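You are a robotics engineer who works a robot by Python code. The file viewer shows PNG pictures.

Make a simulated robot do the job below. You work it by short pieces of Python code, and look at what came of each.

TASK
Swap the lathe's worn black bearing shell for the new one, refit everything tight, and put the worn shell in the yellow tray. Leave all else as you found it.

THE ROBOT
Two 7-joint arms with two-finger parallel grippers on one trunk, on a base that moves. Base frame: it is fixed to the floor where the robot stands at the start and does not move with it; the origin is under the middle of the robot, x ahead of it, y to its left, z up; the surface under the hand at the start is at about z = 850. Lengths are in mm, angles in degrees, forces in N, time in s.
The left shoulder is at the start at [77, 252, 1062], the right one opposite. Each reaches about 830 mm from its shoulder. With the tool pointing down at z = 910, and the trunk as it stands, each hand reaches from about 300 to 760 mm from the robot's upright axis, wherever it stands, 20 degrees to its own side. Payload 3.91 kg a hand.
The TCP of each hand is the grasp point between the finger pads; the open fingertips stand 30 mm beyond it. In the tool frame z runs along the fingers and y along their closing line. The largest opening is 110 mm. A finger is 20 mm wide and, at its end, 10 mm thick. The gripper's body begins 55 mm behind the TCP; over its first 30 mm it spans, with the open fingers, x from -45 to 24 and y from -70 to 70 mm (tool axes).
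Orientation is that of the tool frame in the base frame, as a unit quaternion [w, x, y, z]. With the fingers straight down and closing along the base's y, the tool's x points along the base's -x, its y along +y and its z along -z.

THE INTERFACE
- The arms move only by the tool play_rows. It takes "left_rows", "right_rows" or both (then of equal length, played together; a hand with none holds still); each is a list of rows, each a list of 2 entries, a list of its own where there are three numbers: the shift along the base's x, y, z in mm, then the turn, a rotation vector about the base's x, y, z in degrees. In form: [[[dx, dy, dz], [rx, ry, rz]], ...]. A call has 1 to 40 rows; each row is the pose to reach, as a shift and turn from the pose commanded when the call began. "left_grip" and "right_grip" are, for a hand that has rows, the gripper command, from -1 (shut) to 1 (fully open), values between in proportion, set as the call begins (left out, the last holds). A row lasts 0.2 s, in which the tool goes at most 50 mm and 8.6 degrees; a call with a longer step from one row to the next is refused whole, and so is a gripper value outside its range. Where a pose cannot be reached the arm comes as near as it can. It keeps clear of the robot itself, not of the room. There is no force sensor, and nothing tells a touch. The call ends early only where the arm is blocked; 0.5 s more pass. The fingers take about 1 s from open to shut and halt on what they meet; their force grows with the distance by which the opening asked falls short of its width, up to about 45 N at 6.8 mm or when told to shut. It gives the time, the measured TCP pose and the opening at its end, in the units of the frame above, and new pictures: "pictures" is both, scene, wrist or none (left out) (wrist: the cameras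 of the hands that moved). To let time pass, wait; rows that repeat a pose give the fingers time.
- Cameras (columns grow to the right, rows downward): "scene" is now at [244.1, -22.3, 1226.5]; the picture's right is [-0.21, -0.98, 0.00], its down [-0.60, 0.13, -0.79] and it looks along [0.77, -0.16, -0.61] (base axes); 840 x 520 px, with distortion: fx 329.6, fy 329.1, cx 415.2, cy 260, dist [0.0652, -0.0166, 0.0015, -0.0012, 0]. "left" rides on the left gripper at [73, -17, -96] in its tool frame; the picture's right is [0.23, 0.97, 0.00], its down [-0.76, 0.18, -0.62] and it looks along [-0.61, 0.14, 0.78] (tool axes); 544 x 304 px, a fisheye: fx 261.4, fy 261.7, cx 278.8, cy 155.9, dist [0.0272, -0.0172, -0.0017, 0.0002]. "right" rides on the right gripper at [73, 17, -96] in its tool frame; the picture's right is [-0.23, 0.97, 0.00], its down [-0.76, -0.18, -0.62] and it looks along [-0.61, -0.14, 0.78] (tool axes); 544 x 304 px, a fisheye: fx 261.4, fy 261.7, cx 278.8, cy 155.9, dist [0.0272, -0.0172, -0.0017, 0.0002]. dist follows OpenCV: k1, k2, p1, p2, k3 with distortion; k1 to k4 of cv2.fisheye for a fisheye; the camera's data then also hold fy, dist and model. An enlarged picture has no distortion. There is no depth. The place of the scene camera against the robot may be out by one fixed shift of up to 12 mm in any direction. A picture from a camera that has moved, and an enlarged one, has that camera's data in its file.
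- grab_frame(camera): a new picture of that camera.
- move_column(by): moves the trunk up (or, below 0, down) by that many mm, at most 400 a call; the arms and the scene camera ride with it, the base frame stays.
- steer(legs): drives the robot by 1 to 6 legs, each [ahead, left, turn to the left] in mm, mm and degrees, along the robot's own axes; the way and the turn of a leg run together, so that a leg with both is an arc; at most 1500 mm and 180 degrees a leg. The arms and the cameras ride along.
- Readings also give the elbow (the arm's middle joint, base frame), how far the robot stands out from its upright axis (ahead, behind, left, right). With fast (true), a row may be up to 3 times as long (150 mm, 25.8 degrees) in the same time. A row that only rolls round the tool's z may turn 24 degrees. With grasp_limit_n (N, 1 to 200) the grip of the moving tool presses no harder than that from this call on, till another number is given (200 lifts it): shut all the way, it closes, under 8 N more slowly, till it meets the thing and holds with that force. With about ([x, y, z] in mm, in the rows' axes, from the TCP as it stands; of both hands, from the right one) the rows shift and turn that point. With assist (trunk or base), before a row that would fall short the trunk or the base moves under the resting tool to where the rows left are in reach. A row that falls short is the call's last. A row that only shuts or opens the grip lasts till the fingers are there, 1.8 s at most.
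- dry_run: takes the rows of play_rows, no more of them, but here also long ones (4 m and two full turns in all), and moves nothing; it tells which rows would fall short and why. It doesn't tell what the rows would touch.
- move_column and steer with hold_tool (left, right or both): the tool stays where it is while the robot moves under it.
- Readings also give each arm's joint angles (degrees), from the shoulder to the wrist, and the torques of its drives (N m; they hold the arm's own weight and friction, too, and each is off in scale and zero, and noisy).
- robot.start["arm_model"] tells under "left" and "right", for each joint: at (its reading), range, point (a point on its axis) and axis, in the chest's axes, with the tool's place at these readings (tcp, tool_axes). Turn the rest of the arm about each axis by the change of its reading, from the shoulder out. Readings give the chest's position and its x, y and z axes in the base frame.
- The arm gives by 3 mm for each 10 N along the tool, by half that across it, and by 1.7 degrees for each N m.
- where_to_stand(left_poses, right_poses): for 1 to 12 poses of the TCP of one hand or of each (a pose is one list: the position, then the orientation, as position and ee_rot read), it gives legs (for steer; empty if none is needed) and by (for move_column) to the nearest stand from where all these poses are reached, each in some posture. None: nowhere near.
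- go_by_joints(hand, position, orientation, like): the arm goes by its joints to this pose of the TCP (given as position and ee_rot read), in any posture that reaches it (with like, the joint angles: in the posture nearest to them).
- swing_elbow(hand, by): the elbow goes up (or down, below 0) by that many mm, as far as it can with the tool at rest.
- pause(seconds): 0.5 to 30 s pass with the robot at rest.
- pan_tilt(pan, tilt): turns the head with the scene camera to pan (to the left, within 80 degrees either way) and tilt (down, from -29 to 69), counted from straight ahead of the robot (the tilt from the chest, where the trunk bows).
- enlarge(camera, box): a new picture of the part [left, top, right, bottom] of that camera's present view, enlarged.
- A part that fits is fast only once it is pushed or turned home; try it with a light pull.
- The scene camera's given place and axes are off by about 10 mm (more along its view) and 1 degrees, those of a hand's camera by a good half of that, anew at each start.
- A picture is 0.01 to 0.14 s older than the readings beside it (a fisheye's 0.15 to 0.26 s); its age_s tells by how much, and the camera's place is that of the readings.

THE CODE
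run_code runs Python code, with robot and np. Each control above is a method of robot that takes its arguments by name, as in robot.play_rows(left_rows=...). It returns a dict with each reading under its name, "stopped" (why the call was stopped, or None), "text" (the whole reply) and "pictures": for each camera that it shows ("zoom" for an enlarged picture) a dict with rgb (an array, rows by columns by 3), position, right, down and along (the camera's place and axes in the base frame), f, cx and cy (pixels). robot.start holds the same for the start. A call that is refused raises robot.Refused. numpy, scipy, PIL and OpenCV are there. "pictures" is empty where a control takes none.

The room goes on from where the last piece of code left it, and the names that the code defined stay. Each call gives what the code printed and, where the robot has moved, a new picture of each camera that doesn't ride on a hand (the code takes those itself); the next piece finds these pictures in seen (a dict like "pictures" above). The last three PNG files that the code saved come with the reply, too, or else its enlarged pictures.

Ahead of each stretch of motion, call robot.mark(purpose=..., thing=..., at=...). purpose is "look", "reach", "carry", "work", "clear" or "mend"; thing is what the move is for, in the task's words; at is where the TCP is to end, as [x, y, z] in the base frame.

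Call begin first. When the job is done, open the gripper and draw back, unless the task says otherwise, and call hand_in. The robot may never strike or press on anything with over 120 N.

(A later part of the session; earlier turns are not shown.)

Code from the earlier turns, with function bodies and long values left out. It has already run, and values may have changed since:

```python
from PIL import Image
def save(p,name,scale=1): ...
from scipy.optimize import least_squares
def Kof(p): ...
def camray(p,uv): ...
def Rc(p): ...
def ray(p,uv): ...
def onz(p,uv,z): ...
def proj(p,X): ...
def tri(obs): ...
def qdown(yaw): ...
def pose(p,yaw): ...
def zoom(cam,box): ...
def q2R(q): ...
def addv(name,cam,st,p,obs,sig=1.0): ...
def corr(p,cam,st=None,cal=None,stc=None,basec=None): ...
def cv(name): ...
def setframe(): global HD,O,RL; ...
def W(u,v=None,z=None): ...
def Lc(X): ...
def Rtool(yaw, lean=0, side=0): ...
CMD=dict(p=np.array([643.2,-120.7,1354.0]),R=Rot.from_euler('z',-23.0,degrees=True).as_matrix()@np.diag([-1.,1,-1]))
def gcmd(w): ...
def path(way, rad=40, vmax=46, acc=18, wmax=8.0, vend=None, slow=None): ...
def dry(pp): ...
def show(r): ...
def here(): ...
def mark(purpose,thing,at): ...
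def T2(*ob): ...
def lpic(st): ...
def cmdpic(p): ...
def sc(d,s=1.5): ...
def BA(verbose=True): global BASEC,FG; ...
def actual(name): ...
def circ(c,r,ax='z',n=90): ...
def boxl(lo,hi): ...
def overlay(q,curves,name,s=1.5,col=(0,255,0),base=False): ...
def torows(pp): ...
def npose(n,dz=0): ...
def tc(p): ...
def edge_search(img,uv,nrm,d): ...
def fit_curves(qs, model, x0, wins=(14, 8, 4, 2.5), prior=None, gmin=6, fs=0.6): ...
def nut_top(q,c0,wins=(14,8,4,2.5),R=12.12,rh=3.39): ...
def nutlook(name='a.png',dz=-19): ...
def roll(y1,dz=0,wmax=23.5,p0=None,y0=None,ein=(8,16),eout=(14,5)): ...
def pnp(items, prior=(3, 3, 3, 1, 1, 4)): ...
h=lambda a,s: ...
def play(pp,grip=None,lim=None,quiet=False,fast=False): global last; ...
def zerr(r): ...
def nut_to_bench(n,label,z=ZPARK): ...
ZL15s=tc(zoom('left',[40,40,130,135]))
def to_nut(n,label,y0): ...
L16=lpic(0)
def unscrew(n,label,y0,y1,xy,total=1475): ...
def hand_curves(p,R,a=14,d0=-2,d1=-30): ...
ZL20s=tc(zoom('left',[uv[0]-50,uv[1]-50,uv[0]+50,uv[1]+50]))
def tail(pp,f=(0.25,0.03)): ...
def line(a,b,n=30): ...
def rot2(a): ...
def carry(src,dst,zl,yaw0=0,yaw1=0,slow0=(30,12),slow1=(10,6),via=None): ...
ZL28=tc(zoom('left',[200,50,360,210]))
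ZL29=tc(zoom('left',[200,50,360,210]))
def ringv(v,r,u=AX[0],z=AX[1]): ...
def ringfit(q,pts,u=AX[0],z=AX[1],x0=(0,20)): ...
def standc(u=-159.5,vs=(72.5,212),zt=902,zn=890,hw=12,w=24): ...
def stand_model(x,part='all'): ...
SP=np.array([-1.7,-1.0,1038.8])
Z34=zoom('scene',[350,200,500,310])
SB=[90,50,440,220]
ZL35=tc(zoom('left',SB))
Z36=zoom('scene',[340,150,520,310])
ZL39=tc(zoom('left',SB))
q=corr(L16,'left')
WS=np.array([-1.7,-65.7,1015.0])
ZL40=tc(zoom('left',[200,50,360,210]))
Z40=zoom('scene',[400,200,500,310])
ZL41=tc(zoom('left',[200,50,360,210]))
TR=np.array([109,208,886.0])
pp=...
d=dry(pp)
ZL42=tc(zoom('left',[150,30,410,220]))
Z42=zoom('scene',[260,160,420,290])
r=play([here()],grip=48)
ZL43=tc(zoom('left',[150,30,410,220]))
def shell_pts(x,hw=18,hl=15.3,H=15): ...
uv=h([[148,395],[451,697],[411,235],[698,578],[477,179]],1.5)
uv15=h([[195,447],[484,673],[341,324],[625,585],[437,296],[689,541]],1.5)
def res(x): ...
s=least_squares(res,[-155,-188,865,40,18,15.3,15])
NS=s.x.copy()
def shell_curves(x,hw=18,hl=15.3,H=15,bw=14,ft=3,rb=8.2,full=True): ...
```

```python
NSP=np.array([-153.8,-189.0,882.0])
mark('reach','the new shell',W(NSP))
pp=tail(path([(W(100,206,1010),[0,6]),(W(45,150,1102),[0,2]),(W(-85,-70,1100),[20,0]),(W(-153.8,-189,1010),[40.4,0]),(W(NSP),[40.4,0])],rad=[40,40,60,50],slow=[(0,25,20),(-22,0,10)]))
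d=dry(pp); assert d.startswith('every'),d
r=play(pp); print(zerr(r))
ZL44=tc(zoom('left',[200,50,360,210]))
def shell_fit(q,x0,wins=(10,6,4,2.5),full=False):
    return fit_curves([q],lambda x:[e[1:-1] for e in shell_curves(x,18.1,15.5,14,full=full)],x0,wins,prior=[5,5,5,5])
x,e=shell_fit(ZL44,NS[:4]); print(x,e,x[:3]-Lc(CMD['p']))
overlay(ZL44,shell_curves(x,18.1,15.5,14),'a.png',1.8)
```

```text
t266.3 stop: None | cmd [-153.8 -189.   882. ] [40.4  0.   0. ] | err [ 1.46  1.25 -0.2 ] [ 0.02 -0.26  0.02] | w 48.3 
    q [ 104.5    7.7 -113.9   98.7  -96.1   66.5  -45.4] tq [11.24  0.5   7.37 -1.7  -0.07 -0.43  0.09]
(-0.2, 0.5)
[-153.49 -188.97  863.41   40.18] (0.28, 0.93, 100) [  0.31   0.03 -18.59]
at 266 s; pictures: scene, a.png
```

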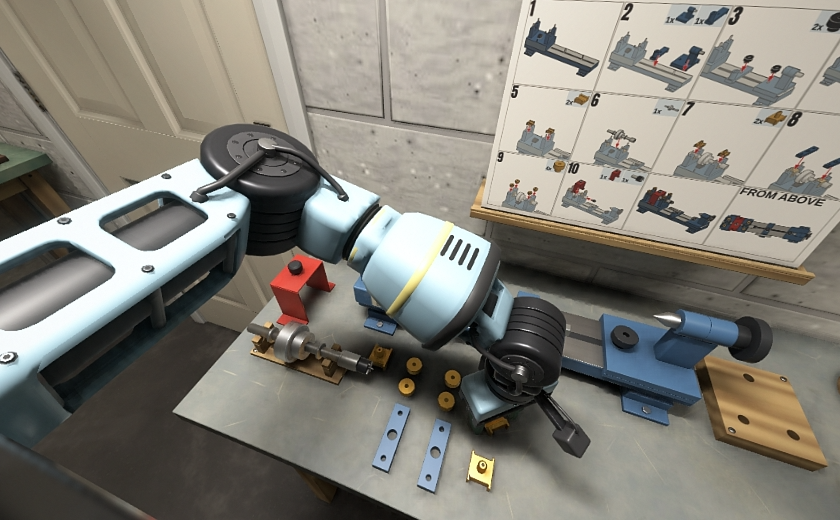

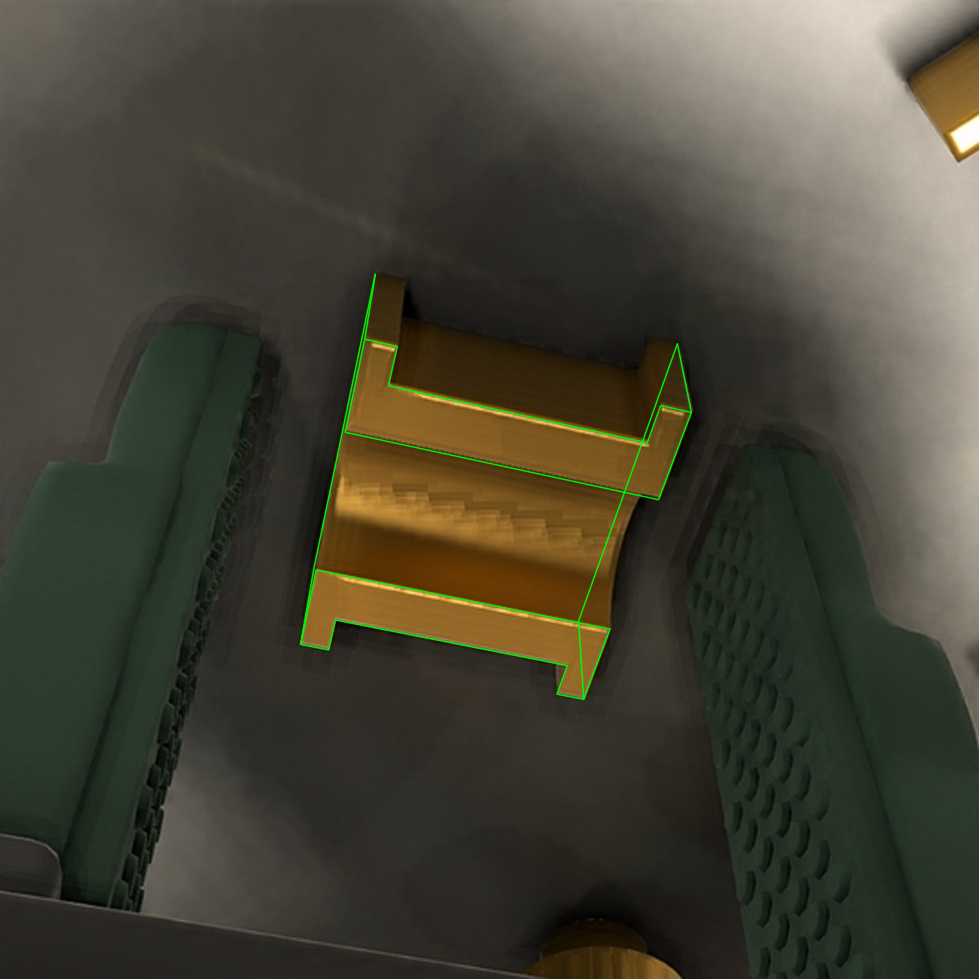

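```python
r=play([np.r_[W(NSP+[0.2,0.1,-0.9]),40.3,0,0]],grip=0)
ZL45=tc(zoom('left',[200,50,360,210]))
x,e=shell_fit(ZL45,x); print(x,e,x[:3]-Lc(CMD['p']))
INH=np.r_[rot2(-CMD['a'][0])@(x[:3]-Lc(CMD['p'])),x[3]-CMD['a'][0]]; print('in hand',INH)
overlay(ZL45,shell_curves(x,18.1,15.5,14),'a.png',1.5)
# the pedestal, from the pictures taken with the upper shell and with the worn shell in the hand
def ped_curves(x,g):
    u,v,z,a=x[:4]; su,sh,pu0,pu1,pv,ch=g; E=[]
    for s_ in (-1,1):
        E.append(circ([s_*su,0,sh],2.1,n=24))
    E+=[line([-pu1,-pv+1,-ch*0],[-pu1,pv-1,0],14)[1:-1]*[1,(pv-ch)/pv,1]]
    for t_ in (-1,1):
        E+=[line([-pu1+1,t_*pv,-ch],[-pu0-1,t_*pv,-ch],14),line([pu1-1,t_*pv,-ch],[pu0+3,t_*pv,-ch],14)]
    E+=[line([pu1,-pv+3,0],[pu1,pv-3,0],14),line([-pu0,-pv+1,-ch],[-pu0,pv-1,-ch],14)]
    return [e@rot2(a).T+[u,v,z] for e in E]
G=[31.15,27.2,14.3,42.8,12,2]
overlay(ZL29,ped_curves([-1.7,-65.8,1013.8,0],G),'b.png',1.8)
overlay(ZL41,ped_curves([-1.7,-65.8,1015,0],G),'c.png',1.8)
```

```text
t267.0 stop: None | cmd [-153.6 -188.9  881.1] [40.3  0.   0. ] | err [1.3  1.06 0.3 ] [ 0.02 -0.26  0.12] | w 30.5 
    q [ 104.5    7.7 -113.9   98.7  -96.2   66.5  -45.4] tq [11.15  0.75  6.52 -0.73  0.02 -0.51  0.11]
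[-153.28 -188.72  863.21   40.13] (0.3, 0.8, 100) [  0.32   0.18 -17.89]
in hand [  0.36  -0.07 -17.89  -0.17]
at 267 s; pictures: scene, a.png, b.png, c.png
```

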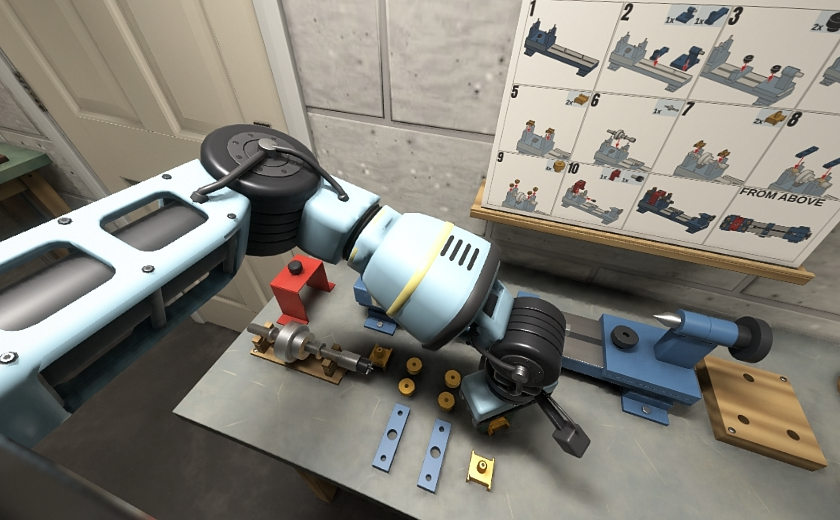

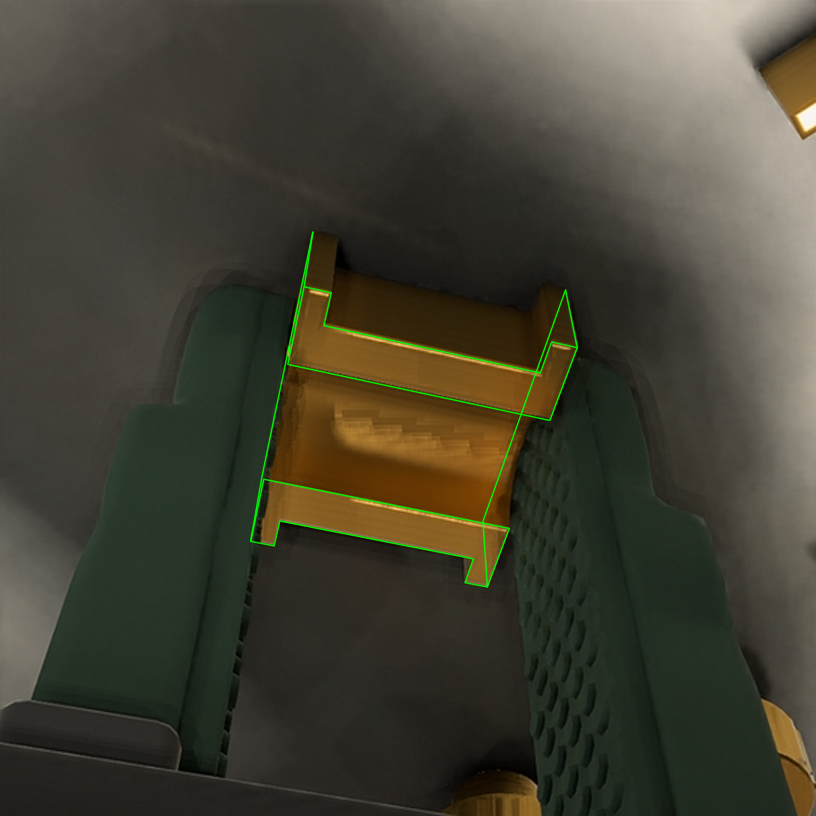

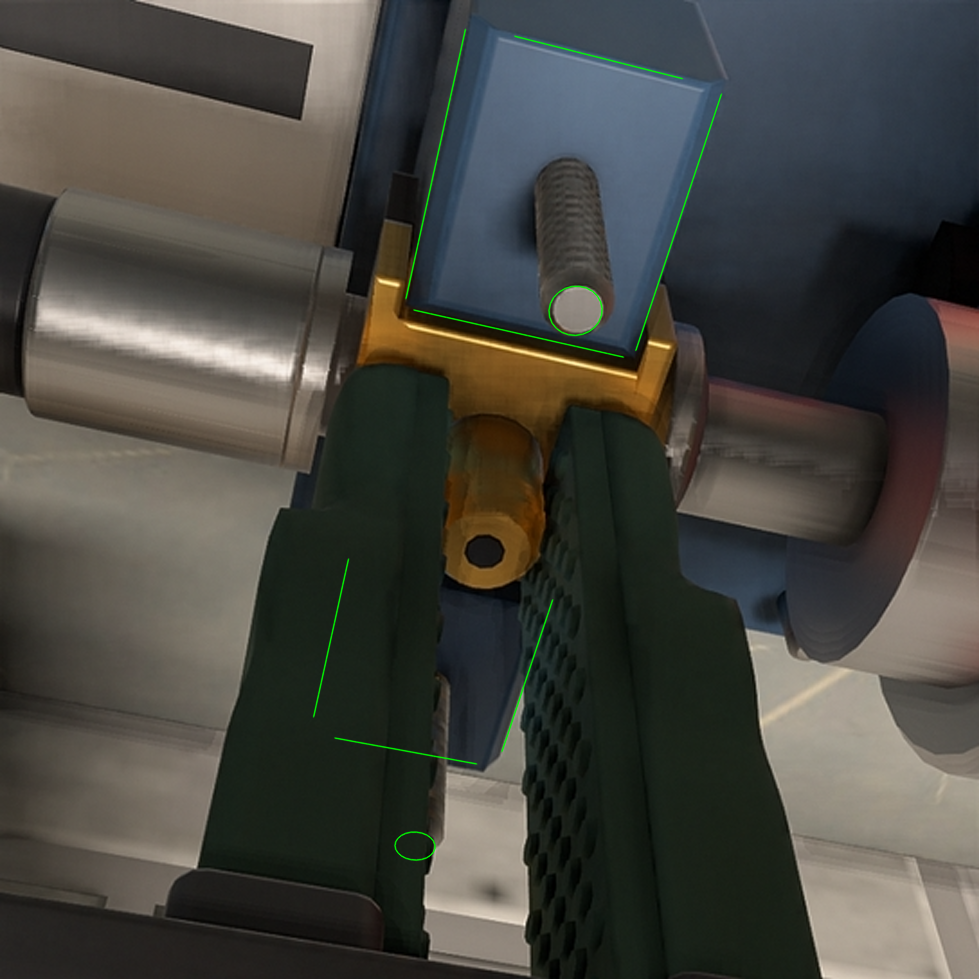

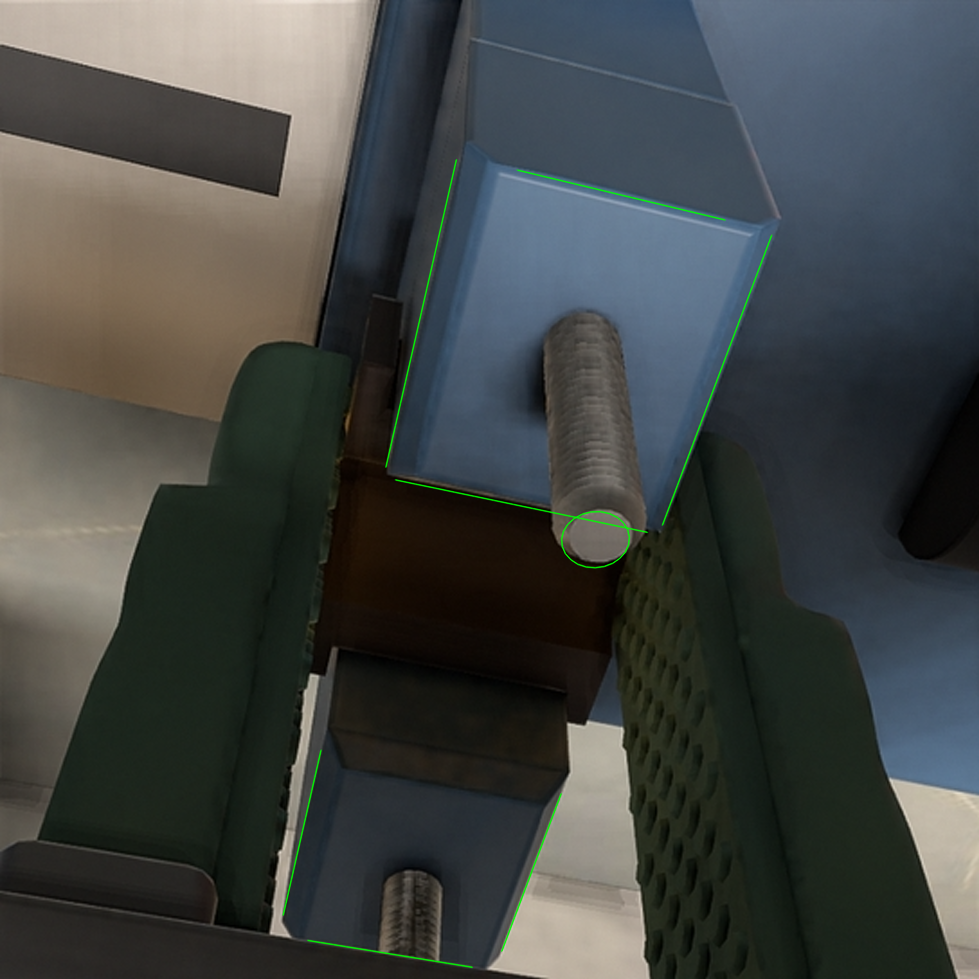

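```python
NSI=np.array([-2.05,-65.65,1016.0])
mark('carry','the new shell',W(NSI))
pp=tail(path([(W(-153,-187,1085),[30,0]),(W(NSI[0],NSI[1],1098),0),(W(NSI[0],NSI[1],1051),0)],rad=[60,16],slow=[(0,10,14),(-25,0,10)]))
d=dry(pp); assert d.startswith('every'),d
r=play(pp); print(zerr(r))
ZL46=tc(zoom('left',[200,40,360,210]))
xs,e=shell_fit(ZL46,np.r_[Lc(CMD['p'])+INH[:3],0]); print('shell',xs,e)
def ped_fit(q,x0,wins=(8,5,3,2.5)):
    return fit_curves([q],lambda x:ped_curves(x,G),x0,wins,prior=[3,3,3,1])
for q in (ZL28,ZL41): print(ped_fit(q,[-1.7,-65.8,1014,0]))
xp,e=ped_fit(ZL46,[-1.7,-65.8,1013.5,0]); print('ped',xp,e)
overlay(ZL46,ped_curves(xp,G)+shell_curves(xs,18.1,15.5,14),'a.png',1.8)
Z46=zoom('scene',[400,200,500,310]); save(Z46,'b.png')
```

```text
t270.4 stop: None | cmd [  -2.05  -65.65 1051.  ] [0. 0. 0.] | err [-1.1   0.83  0.  ] [ 0.04 -0.23  0.1 ] | w 30.5 
    q [ 115.5   24.  -100.1   83.7  -81.2   84.5 -119.9] tq [13.91  1.54  7.94 -3.12 -0.09 -0.37  0.1 ]
(0.0, -0.1)
shell [  -1.68  -65.74 1033.01   -0.15] (0.32, 0.86, 100)
(array([  -1.68,  -66.23, 1013.28,   -0.17]), (0.3, 0.74, 146))
(array([  -1.9 ,  -65.72, 1014.96,   -0.24]), (0.34, 0.68, 123))
ped [  -1.24  -65.86 1012.49   -0.13] (0.48, 0.66, 137)
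at 270 s; pictures: scene, a.png, b.png
```

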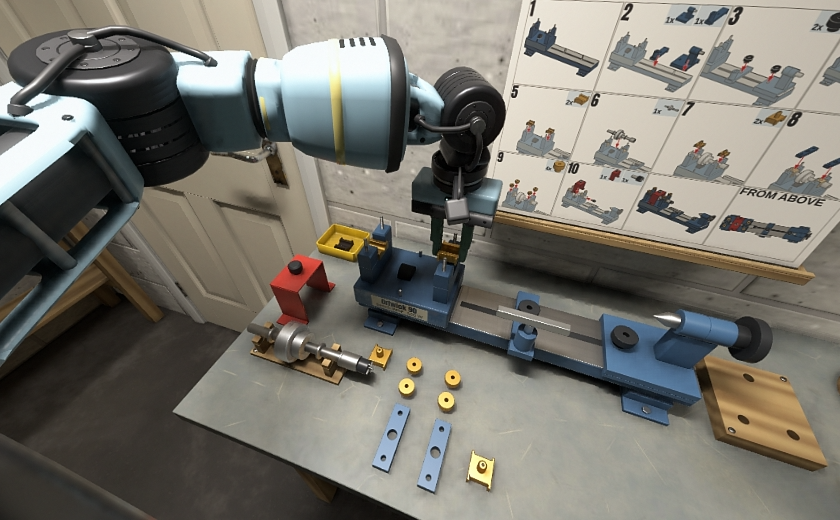

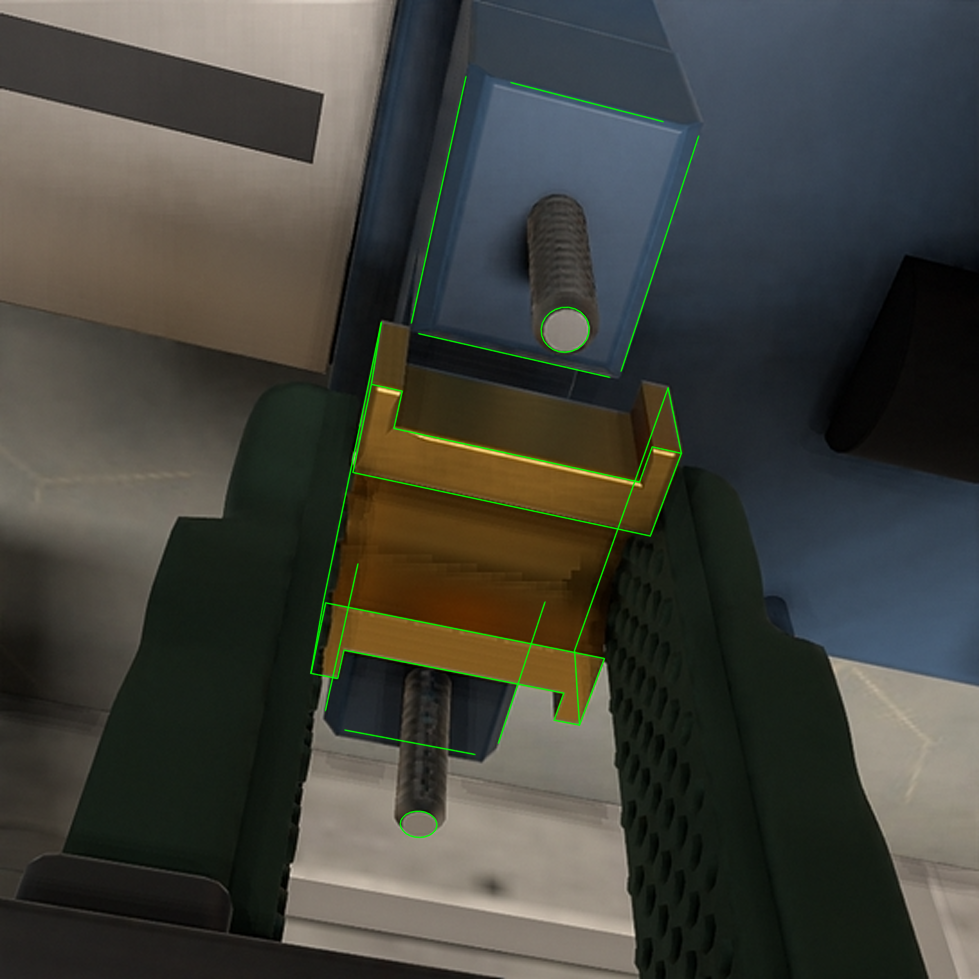

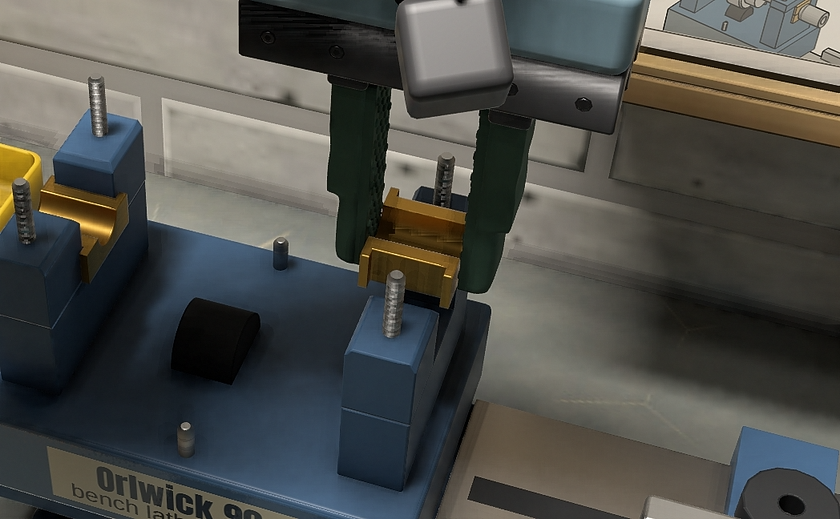

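```python
NSI=np.array([-1.75,-65.75,1014.8])
r=play(path([(W(NSI[0],NSI[1],1046),0),(W(NSI),0)],rad=2,vmax=7,acc=5)); print(zerr(r))
ZL47=tc(zoom('left',[200,50,360,210]))
xs,e=shell_fit(ZL47,np.r_[Lc(CMD['p'])+INH[:3],0]); print('shell',xs,e)
xp,e=ped_fit(ZL47,[-1.7,-65.8,1011,0]); print('ped',xp,e,'shell top under post top',xp[2]-xs[2])
overlay(ZL47,ped_curves(xp,G)+shell_curves(xs,18.1,15.5,14),'a.png',1.8)
Z47=zoom('scene',[400,200,500,310]); save(Z47,'b.png')
xw,e=shell_fit(ZL41,[-1.8,-65.7,1001,0],wins=(5,3,2.5)); print('worn',xw,e)
```

```text
t272.0 stop: None | cmd [  -1.75  -65.75 1014.8 ] [0. 0. 0.] | err [0.57 0.31 2.5 ] [-0.07 -0.25  0.1 ] | w 30.5 
    q [ 112.3   23.9 -101.3   83.4  -83.7   81.7 -119.8] tq [11.88  0.24  6.79 -3.29  0.1  -0.39  0.04]
(2.5, 1.9)
shell [ -1.31 -65.76 996.8    0.16] (0.4, 0.74, 84)
ped [  -1.87  -65.93 1011.54   -0.19] (0.3, 0.75, 122) shell top under post top 14.73759029903988
worn [  -1.1   -65.7  1000.42   -0.52] (0.48, 0.72, 74)
at 272 s; pictures: scene, a.png, b.png
```

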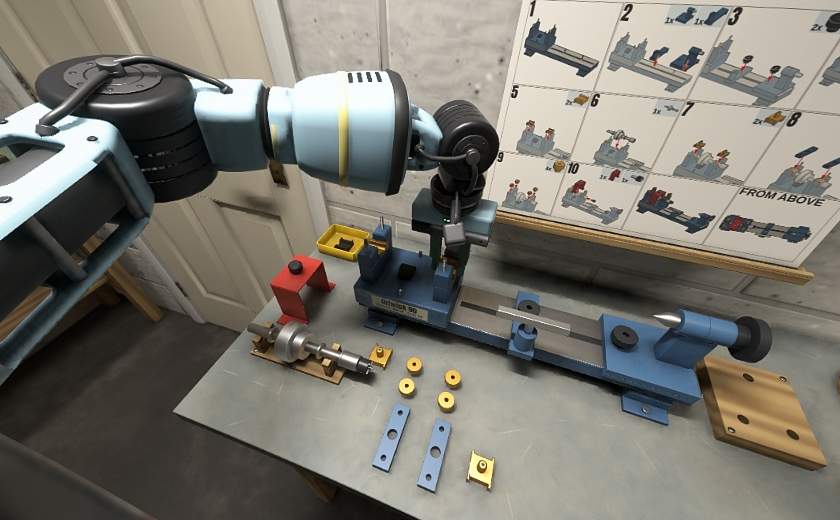

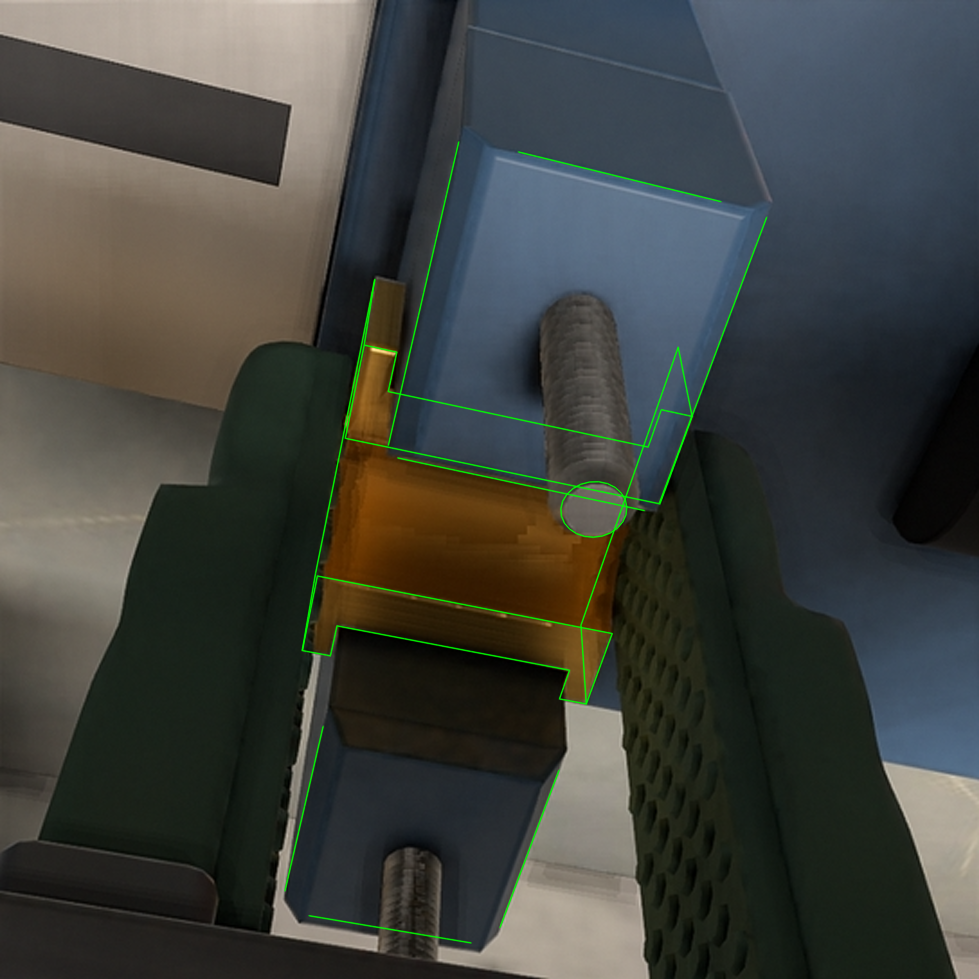

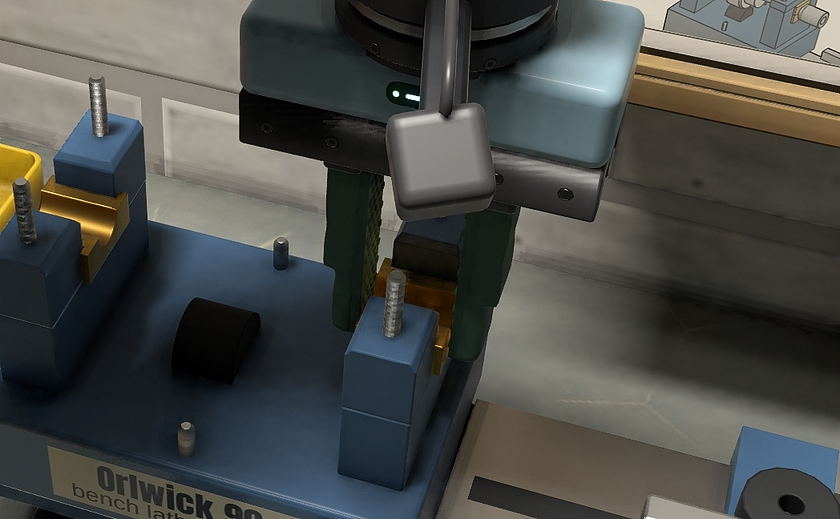

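```python
mark('clear','the new shell',CMD['p']+[0,0,70])
r=play([here()],grip=53)
ZL48=tc(zoom('left',[200,50,360,210])); save(ZL48,'c.png',1.3)
SPG=np.array([-161.5,141.8,932.6])
mark('reach','the spindle',W(SPG))
pp=tail(path([(W(NSI[0],NSI[1],1097),0),(W(-110,10,1095),0),(W(-161.5,141.8,1020),0),(W(SPG),0)],rad=[22,60,40],slow=[(0,25,20),(-28,0,12)]))
d=dry(pp); assert d.startswith('every'),d
r=play(pp)
ZL49=tc(zoom('left',SB))
def blend(a,b,name,s=2):
    im=np.stack([a['rgb'].mean(2),b['rgb'].mean(2),b['rgb'].mean(2)],-1).astype(np.uint8)
    Image.fromarray(im).resize((int(im.shape[1]*s),int(im.shape[0]*s)),Image.LANCZOS).save(name)
blend(ZL35,ZL49,'a.png')
Z49=zoom('scene',[350,200,500,310]); save(Z49,'b.png')
```

```text
t272.8 stop: None | cmd [  -1.75  -65.75 1014.8 ] [0. 0. 0.] | err [ 0.49 -0.04 -0.6 ] [-0.07 -0.25  0.1 ] | w 53.2 
    q [ 112.1   23.9 -101.4   83.5  -83.9   81.4 -119.7] tq [13.02  1.21  7.69 -2.81  0.01 -0.37  0.1 ]
t276.1 stop: None | cmd [-161.5  141.8  932.6] [0. 0. 0.] | err [ 0.55  0.42 -0.2 ] [-0.07 -0.25  0.1 ] | w 53.2 
    q [ 107.8   68.1 -110.2  124.1 -100.7   73.9 -121. ] tq [ 7.59  1.04  6.84 -0.53 -0.06 -0.4  -0.04]
at 276 s; pictures: scene, c.png, a.png, b.png
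```

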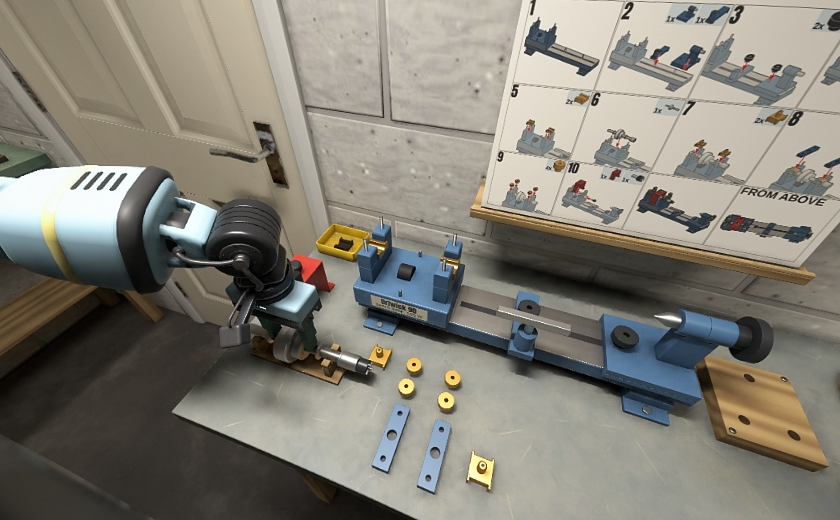

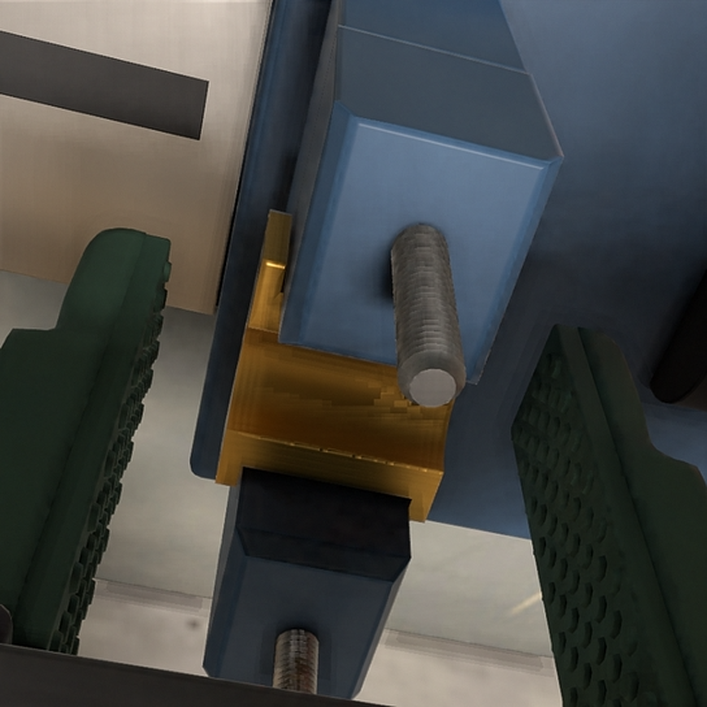

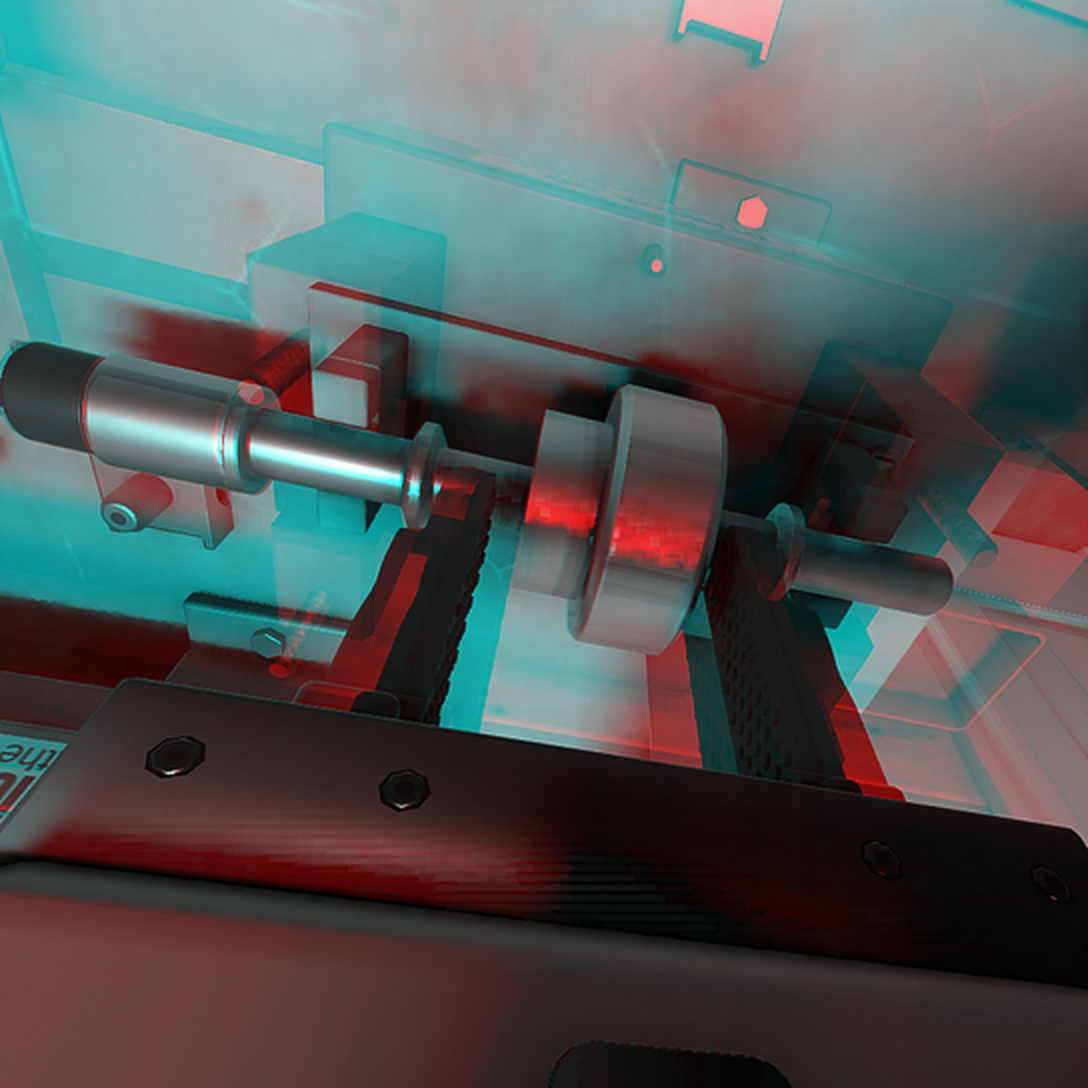

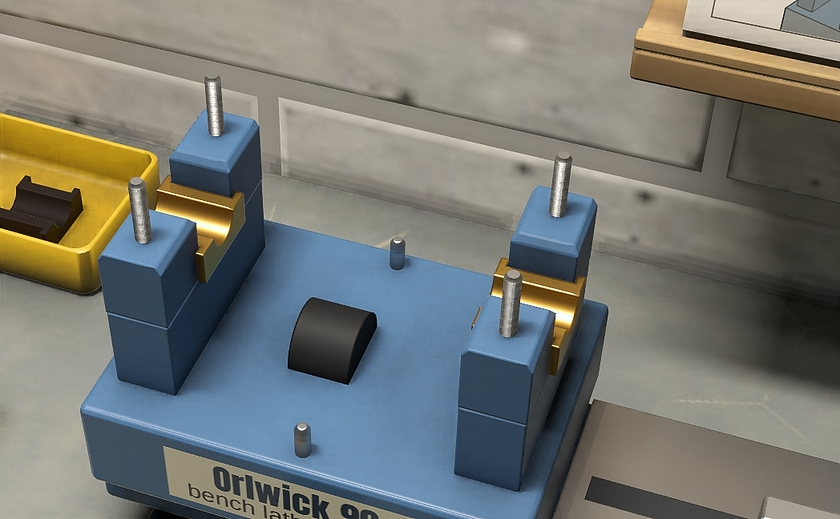

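```python
r=play([here()],grip=0)
mark('carry','the spindle',W(SP))
pp=tail(path([(W(-161.5,141.8,1050),0),(W(-120,15,1105),0),(W(SP[0],SP[1],1107),0),(W(SP+[0,0,17]),0)],rad=[50,50,12],vmax=38,acc=10,slow=[(0,15,10),(-45,0,12)]))
d=dry(pp); assert d.startswith('every'),d
r=play(pp); print(zerr(r))
ZL50=tc(zoom('left',SB)); blend(ZL35,ZL50,'a.png')
def studs_fit(q,x0):
    def m(x): return [circ([su*31.15,sv*65.15,0],2.1,n=24)@rot2(x[3]).T+x[:3] for su,sv in ((-1,-1),(-1,1),(1,-1))]+[circ([-51.1,-0.2,-77],1.5,n=16)@rot2(x[3]).T+x[:3]]
    x,e=fit_curves([q],m,x0,(5,3,2),prior=[3,3,3,1]); return x,e,m
for q in (ZL35,ZL50):
    x,e,m=studs_fit(q,[-1.6,-0.8,1040.5,0]); print(x,e)
overlay(ZL50,m(x),'b.png',2)
Z50=zoom('scene',[350,200,500,310]); save(Z50,'c.png')
```

```text
t276.9 stop: None | cmd [-161.5  141.8  932.6] [0. 0. 0.] | err [ 0.48  0.6  -0.2 ] [ 0.04 -0.23  0.1 ] | w 39.4 
    q [ 107.8   68.1 -110.2  124.1 -100.7   73.9 -121. ] tq [ 7.64  0.48  6.88 -0.6   0.05 -0.32  0.05]
t281.4 stop: None | cmd [  -1.7   -1.  1055.8] [0. 0. 0.] | err [-0.31  1.14 -0.7 ] [ 0.16 -0.2   0.1 ] | w 39.4 
    q [ 116.6   33.  -100.7   87.9  -81.5   85.3 -124.7] tq [16.04  0.06 10.73 -4.03  0.09 -0.46 -0.01]
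(-0.7, -1.2)
[  -1.65   -1.1  1040.59   -0.18] (0.27, 0.93, 92)
[  -1.63   -1.21 1041.6     0.  ] (0.23, 0.97, 92)
at 281 s; pictures: scene, a.png, b.png, c.png
```

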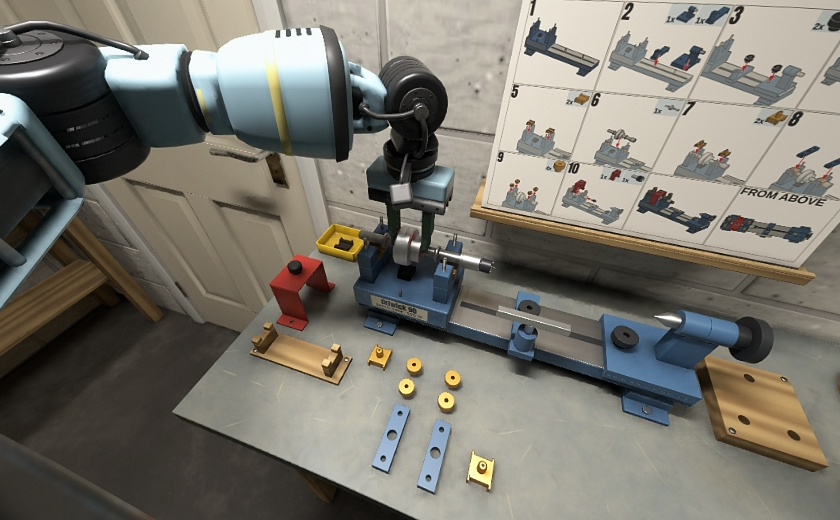

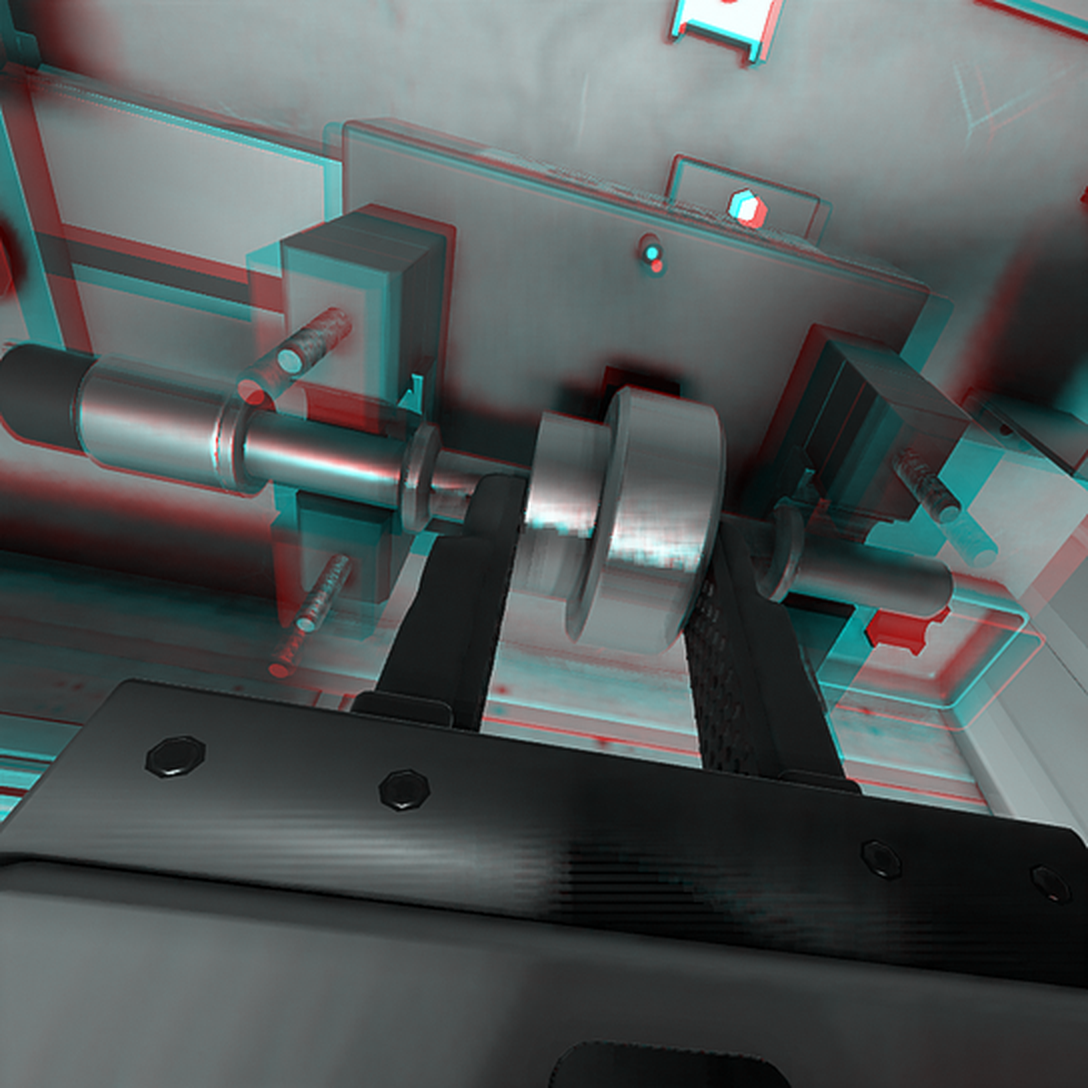

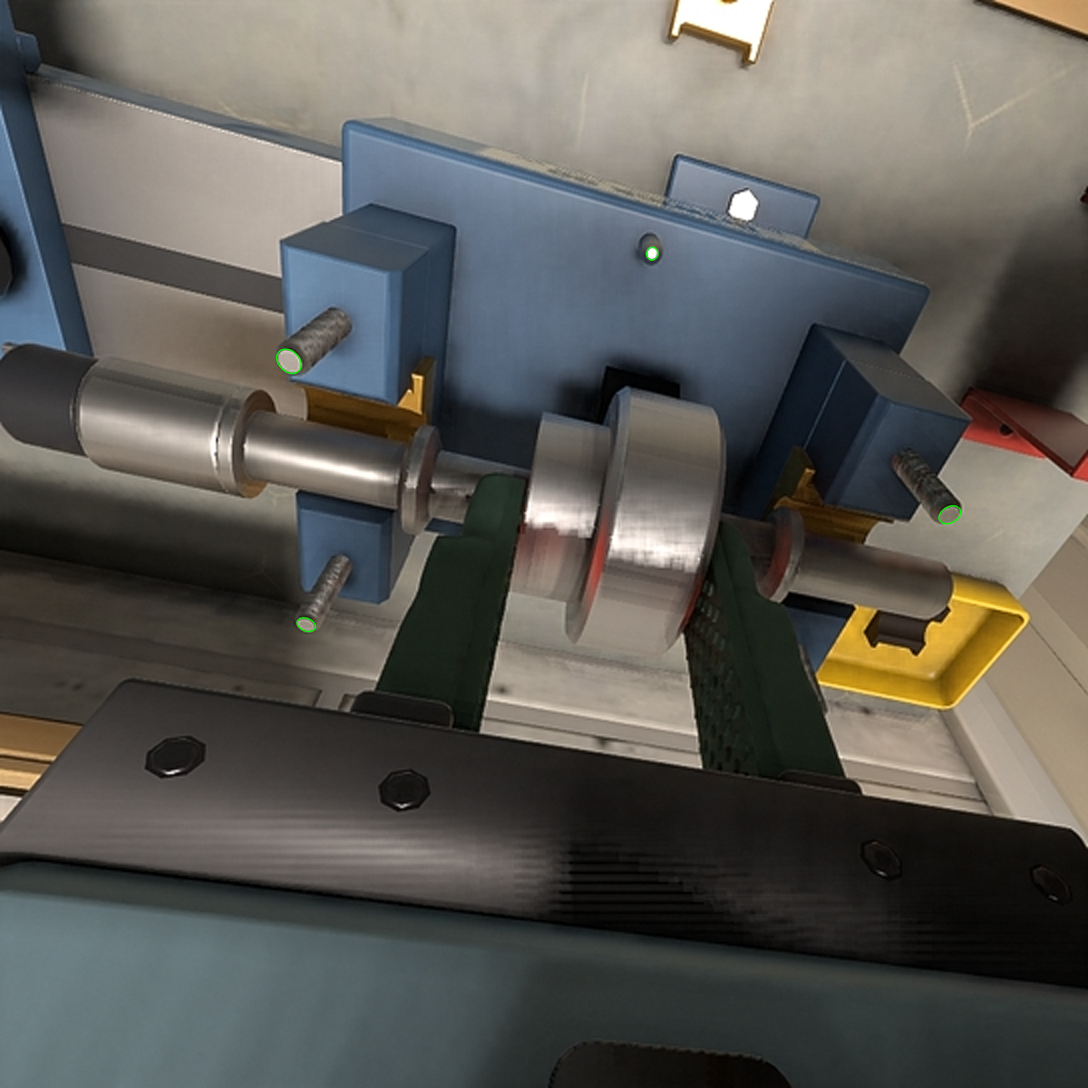

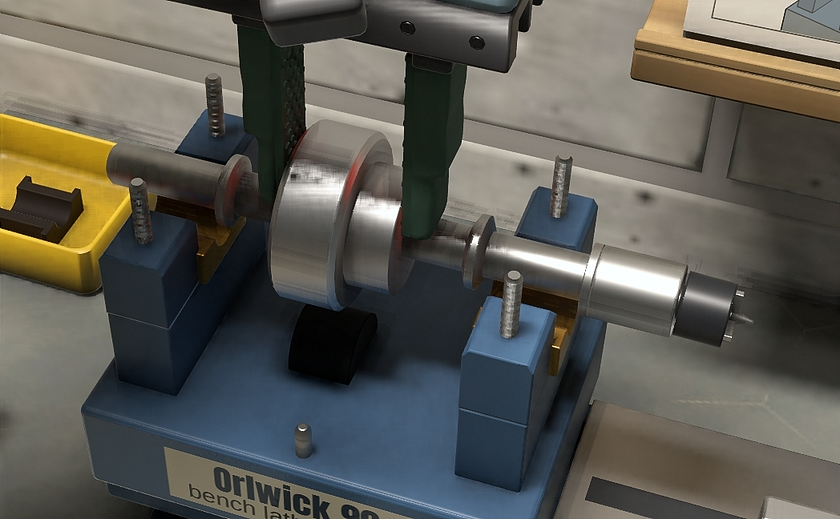

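```python
r=play(path([(W(SP+[-0.1,-0.1,-3]),0)],vmax=6,acc=5)); print(zerr(r))
ZL51=tc(zoom('left',SB)); x,e,m=studs_fit(ZL51,[-1.6,-0.8,1038.5,0]); print(x,e,'hand over studs',Lc(CMD['p'])[2]-x[2],'before',1038.8-1040.59)
blend(ZL35,ZL51,'a.png')
Z51=zoom('scene',[350,200,500,310]); blend(Z34,Z51,'b.png',1.5)
```

```text
t282.4 stop: None | cmd [  -1.8   -1.1 1035.8] [0. 0. 0.] | err [ 0.21 -0.1   1.8 ] [ 0.06 -0.34  0.1 ] | w 39.4 
    q [ 114.9   33.2 -101.1   88.2  -82.9   83.6 -124.4] tq [13.71  0.44  9.16 -2.82  0.26 -0.34  0.12]
(1.8, 1.8)
[  -1.33   -1.   1034.84    0.02] (0.29, 0.97, 92) hand over studs 0.9614019677383112 before -1.7899999999999636
at 282 s; pictures: scene, a.png, b.png
```

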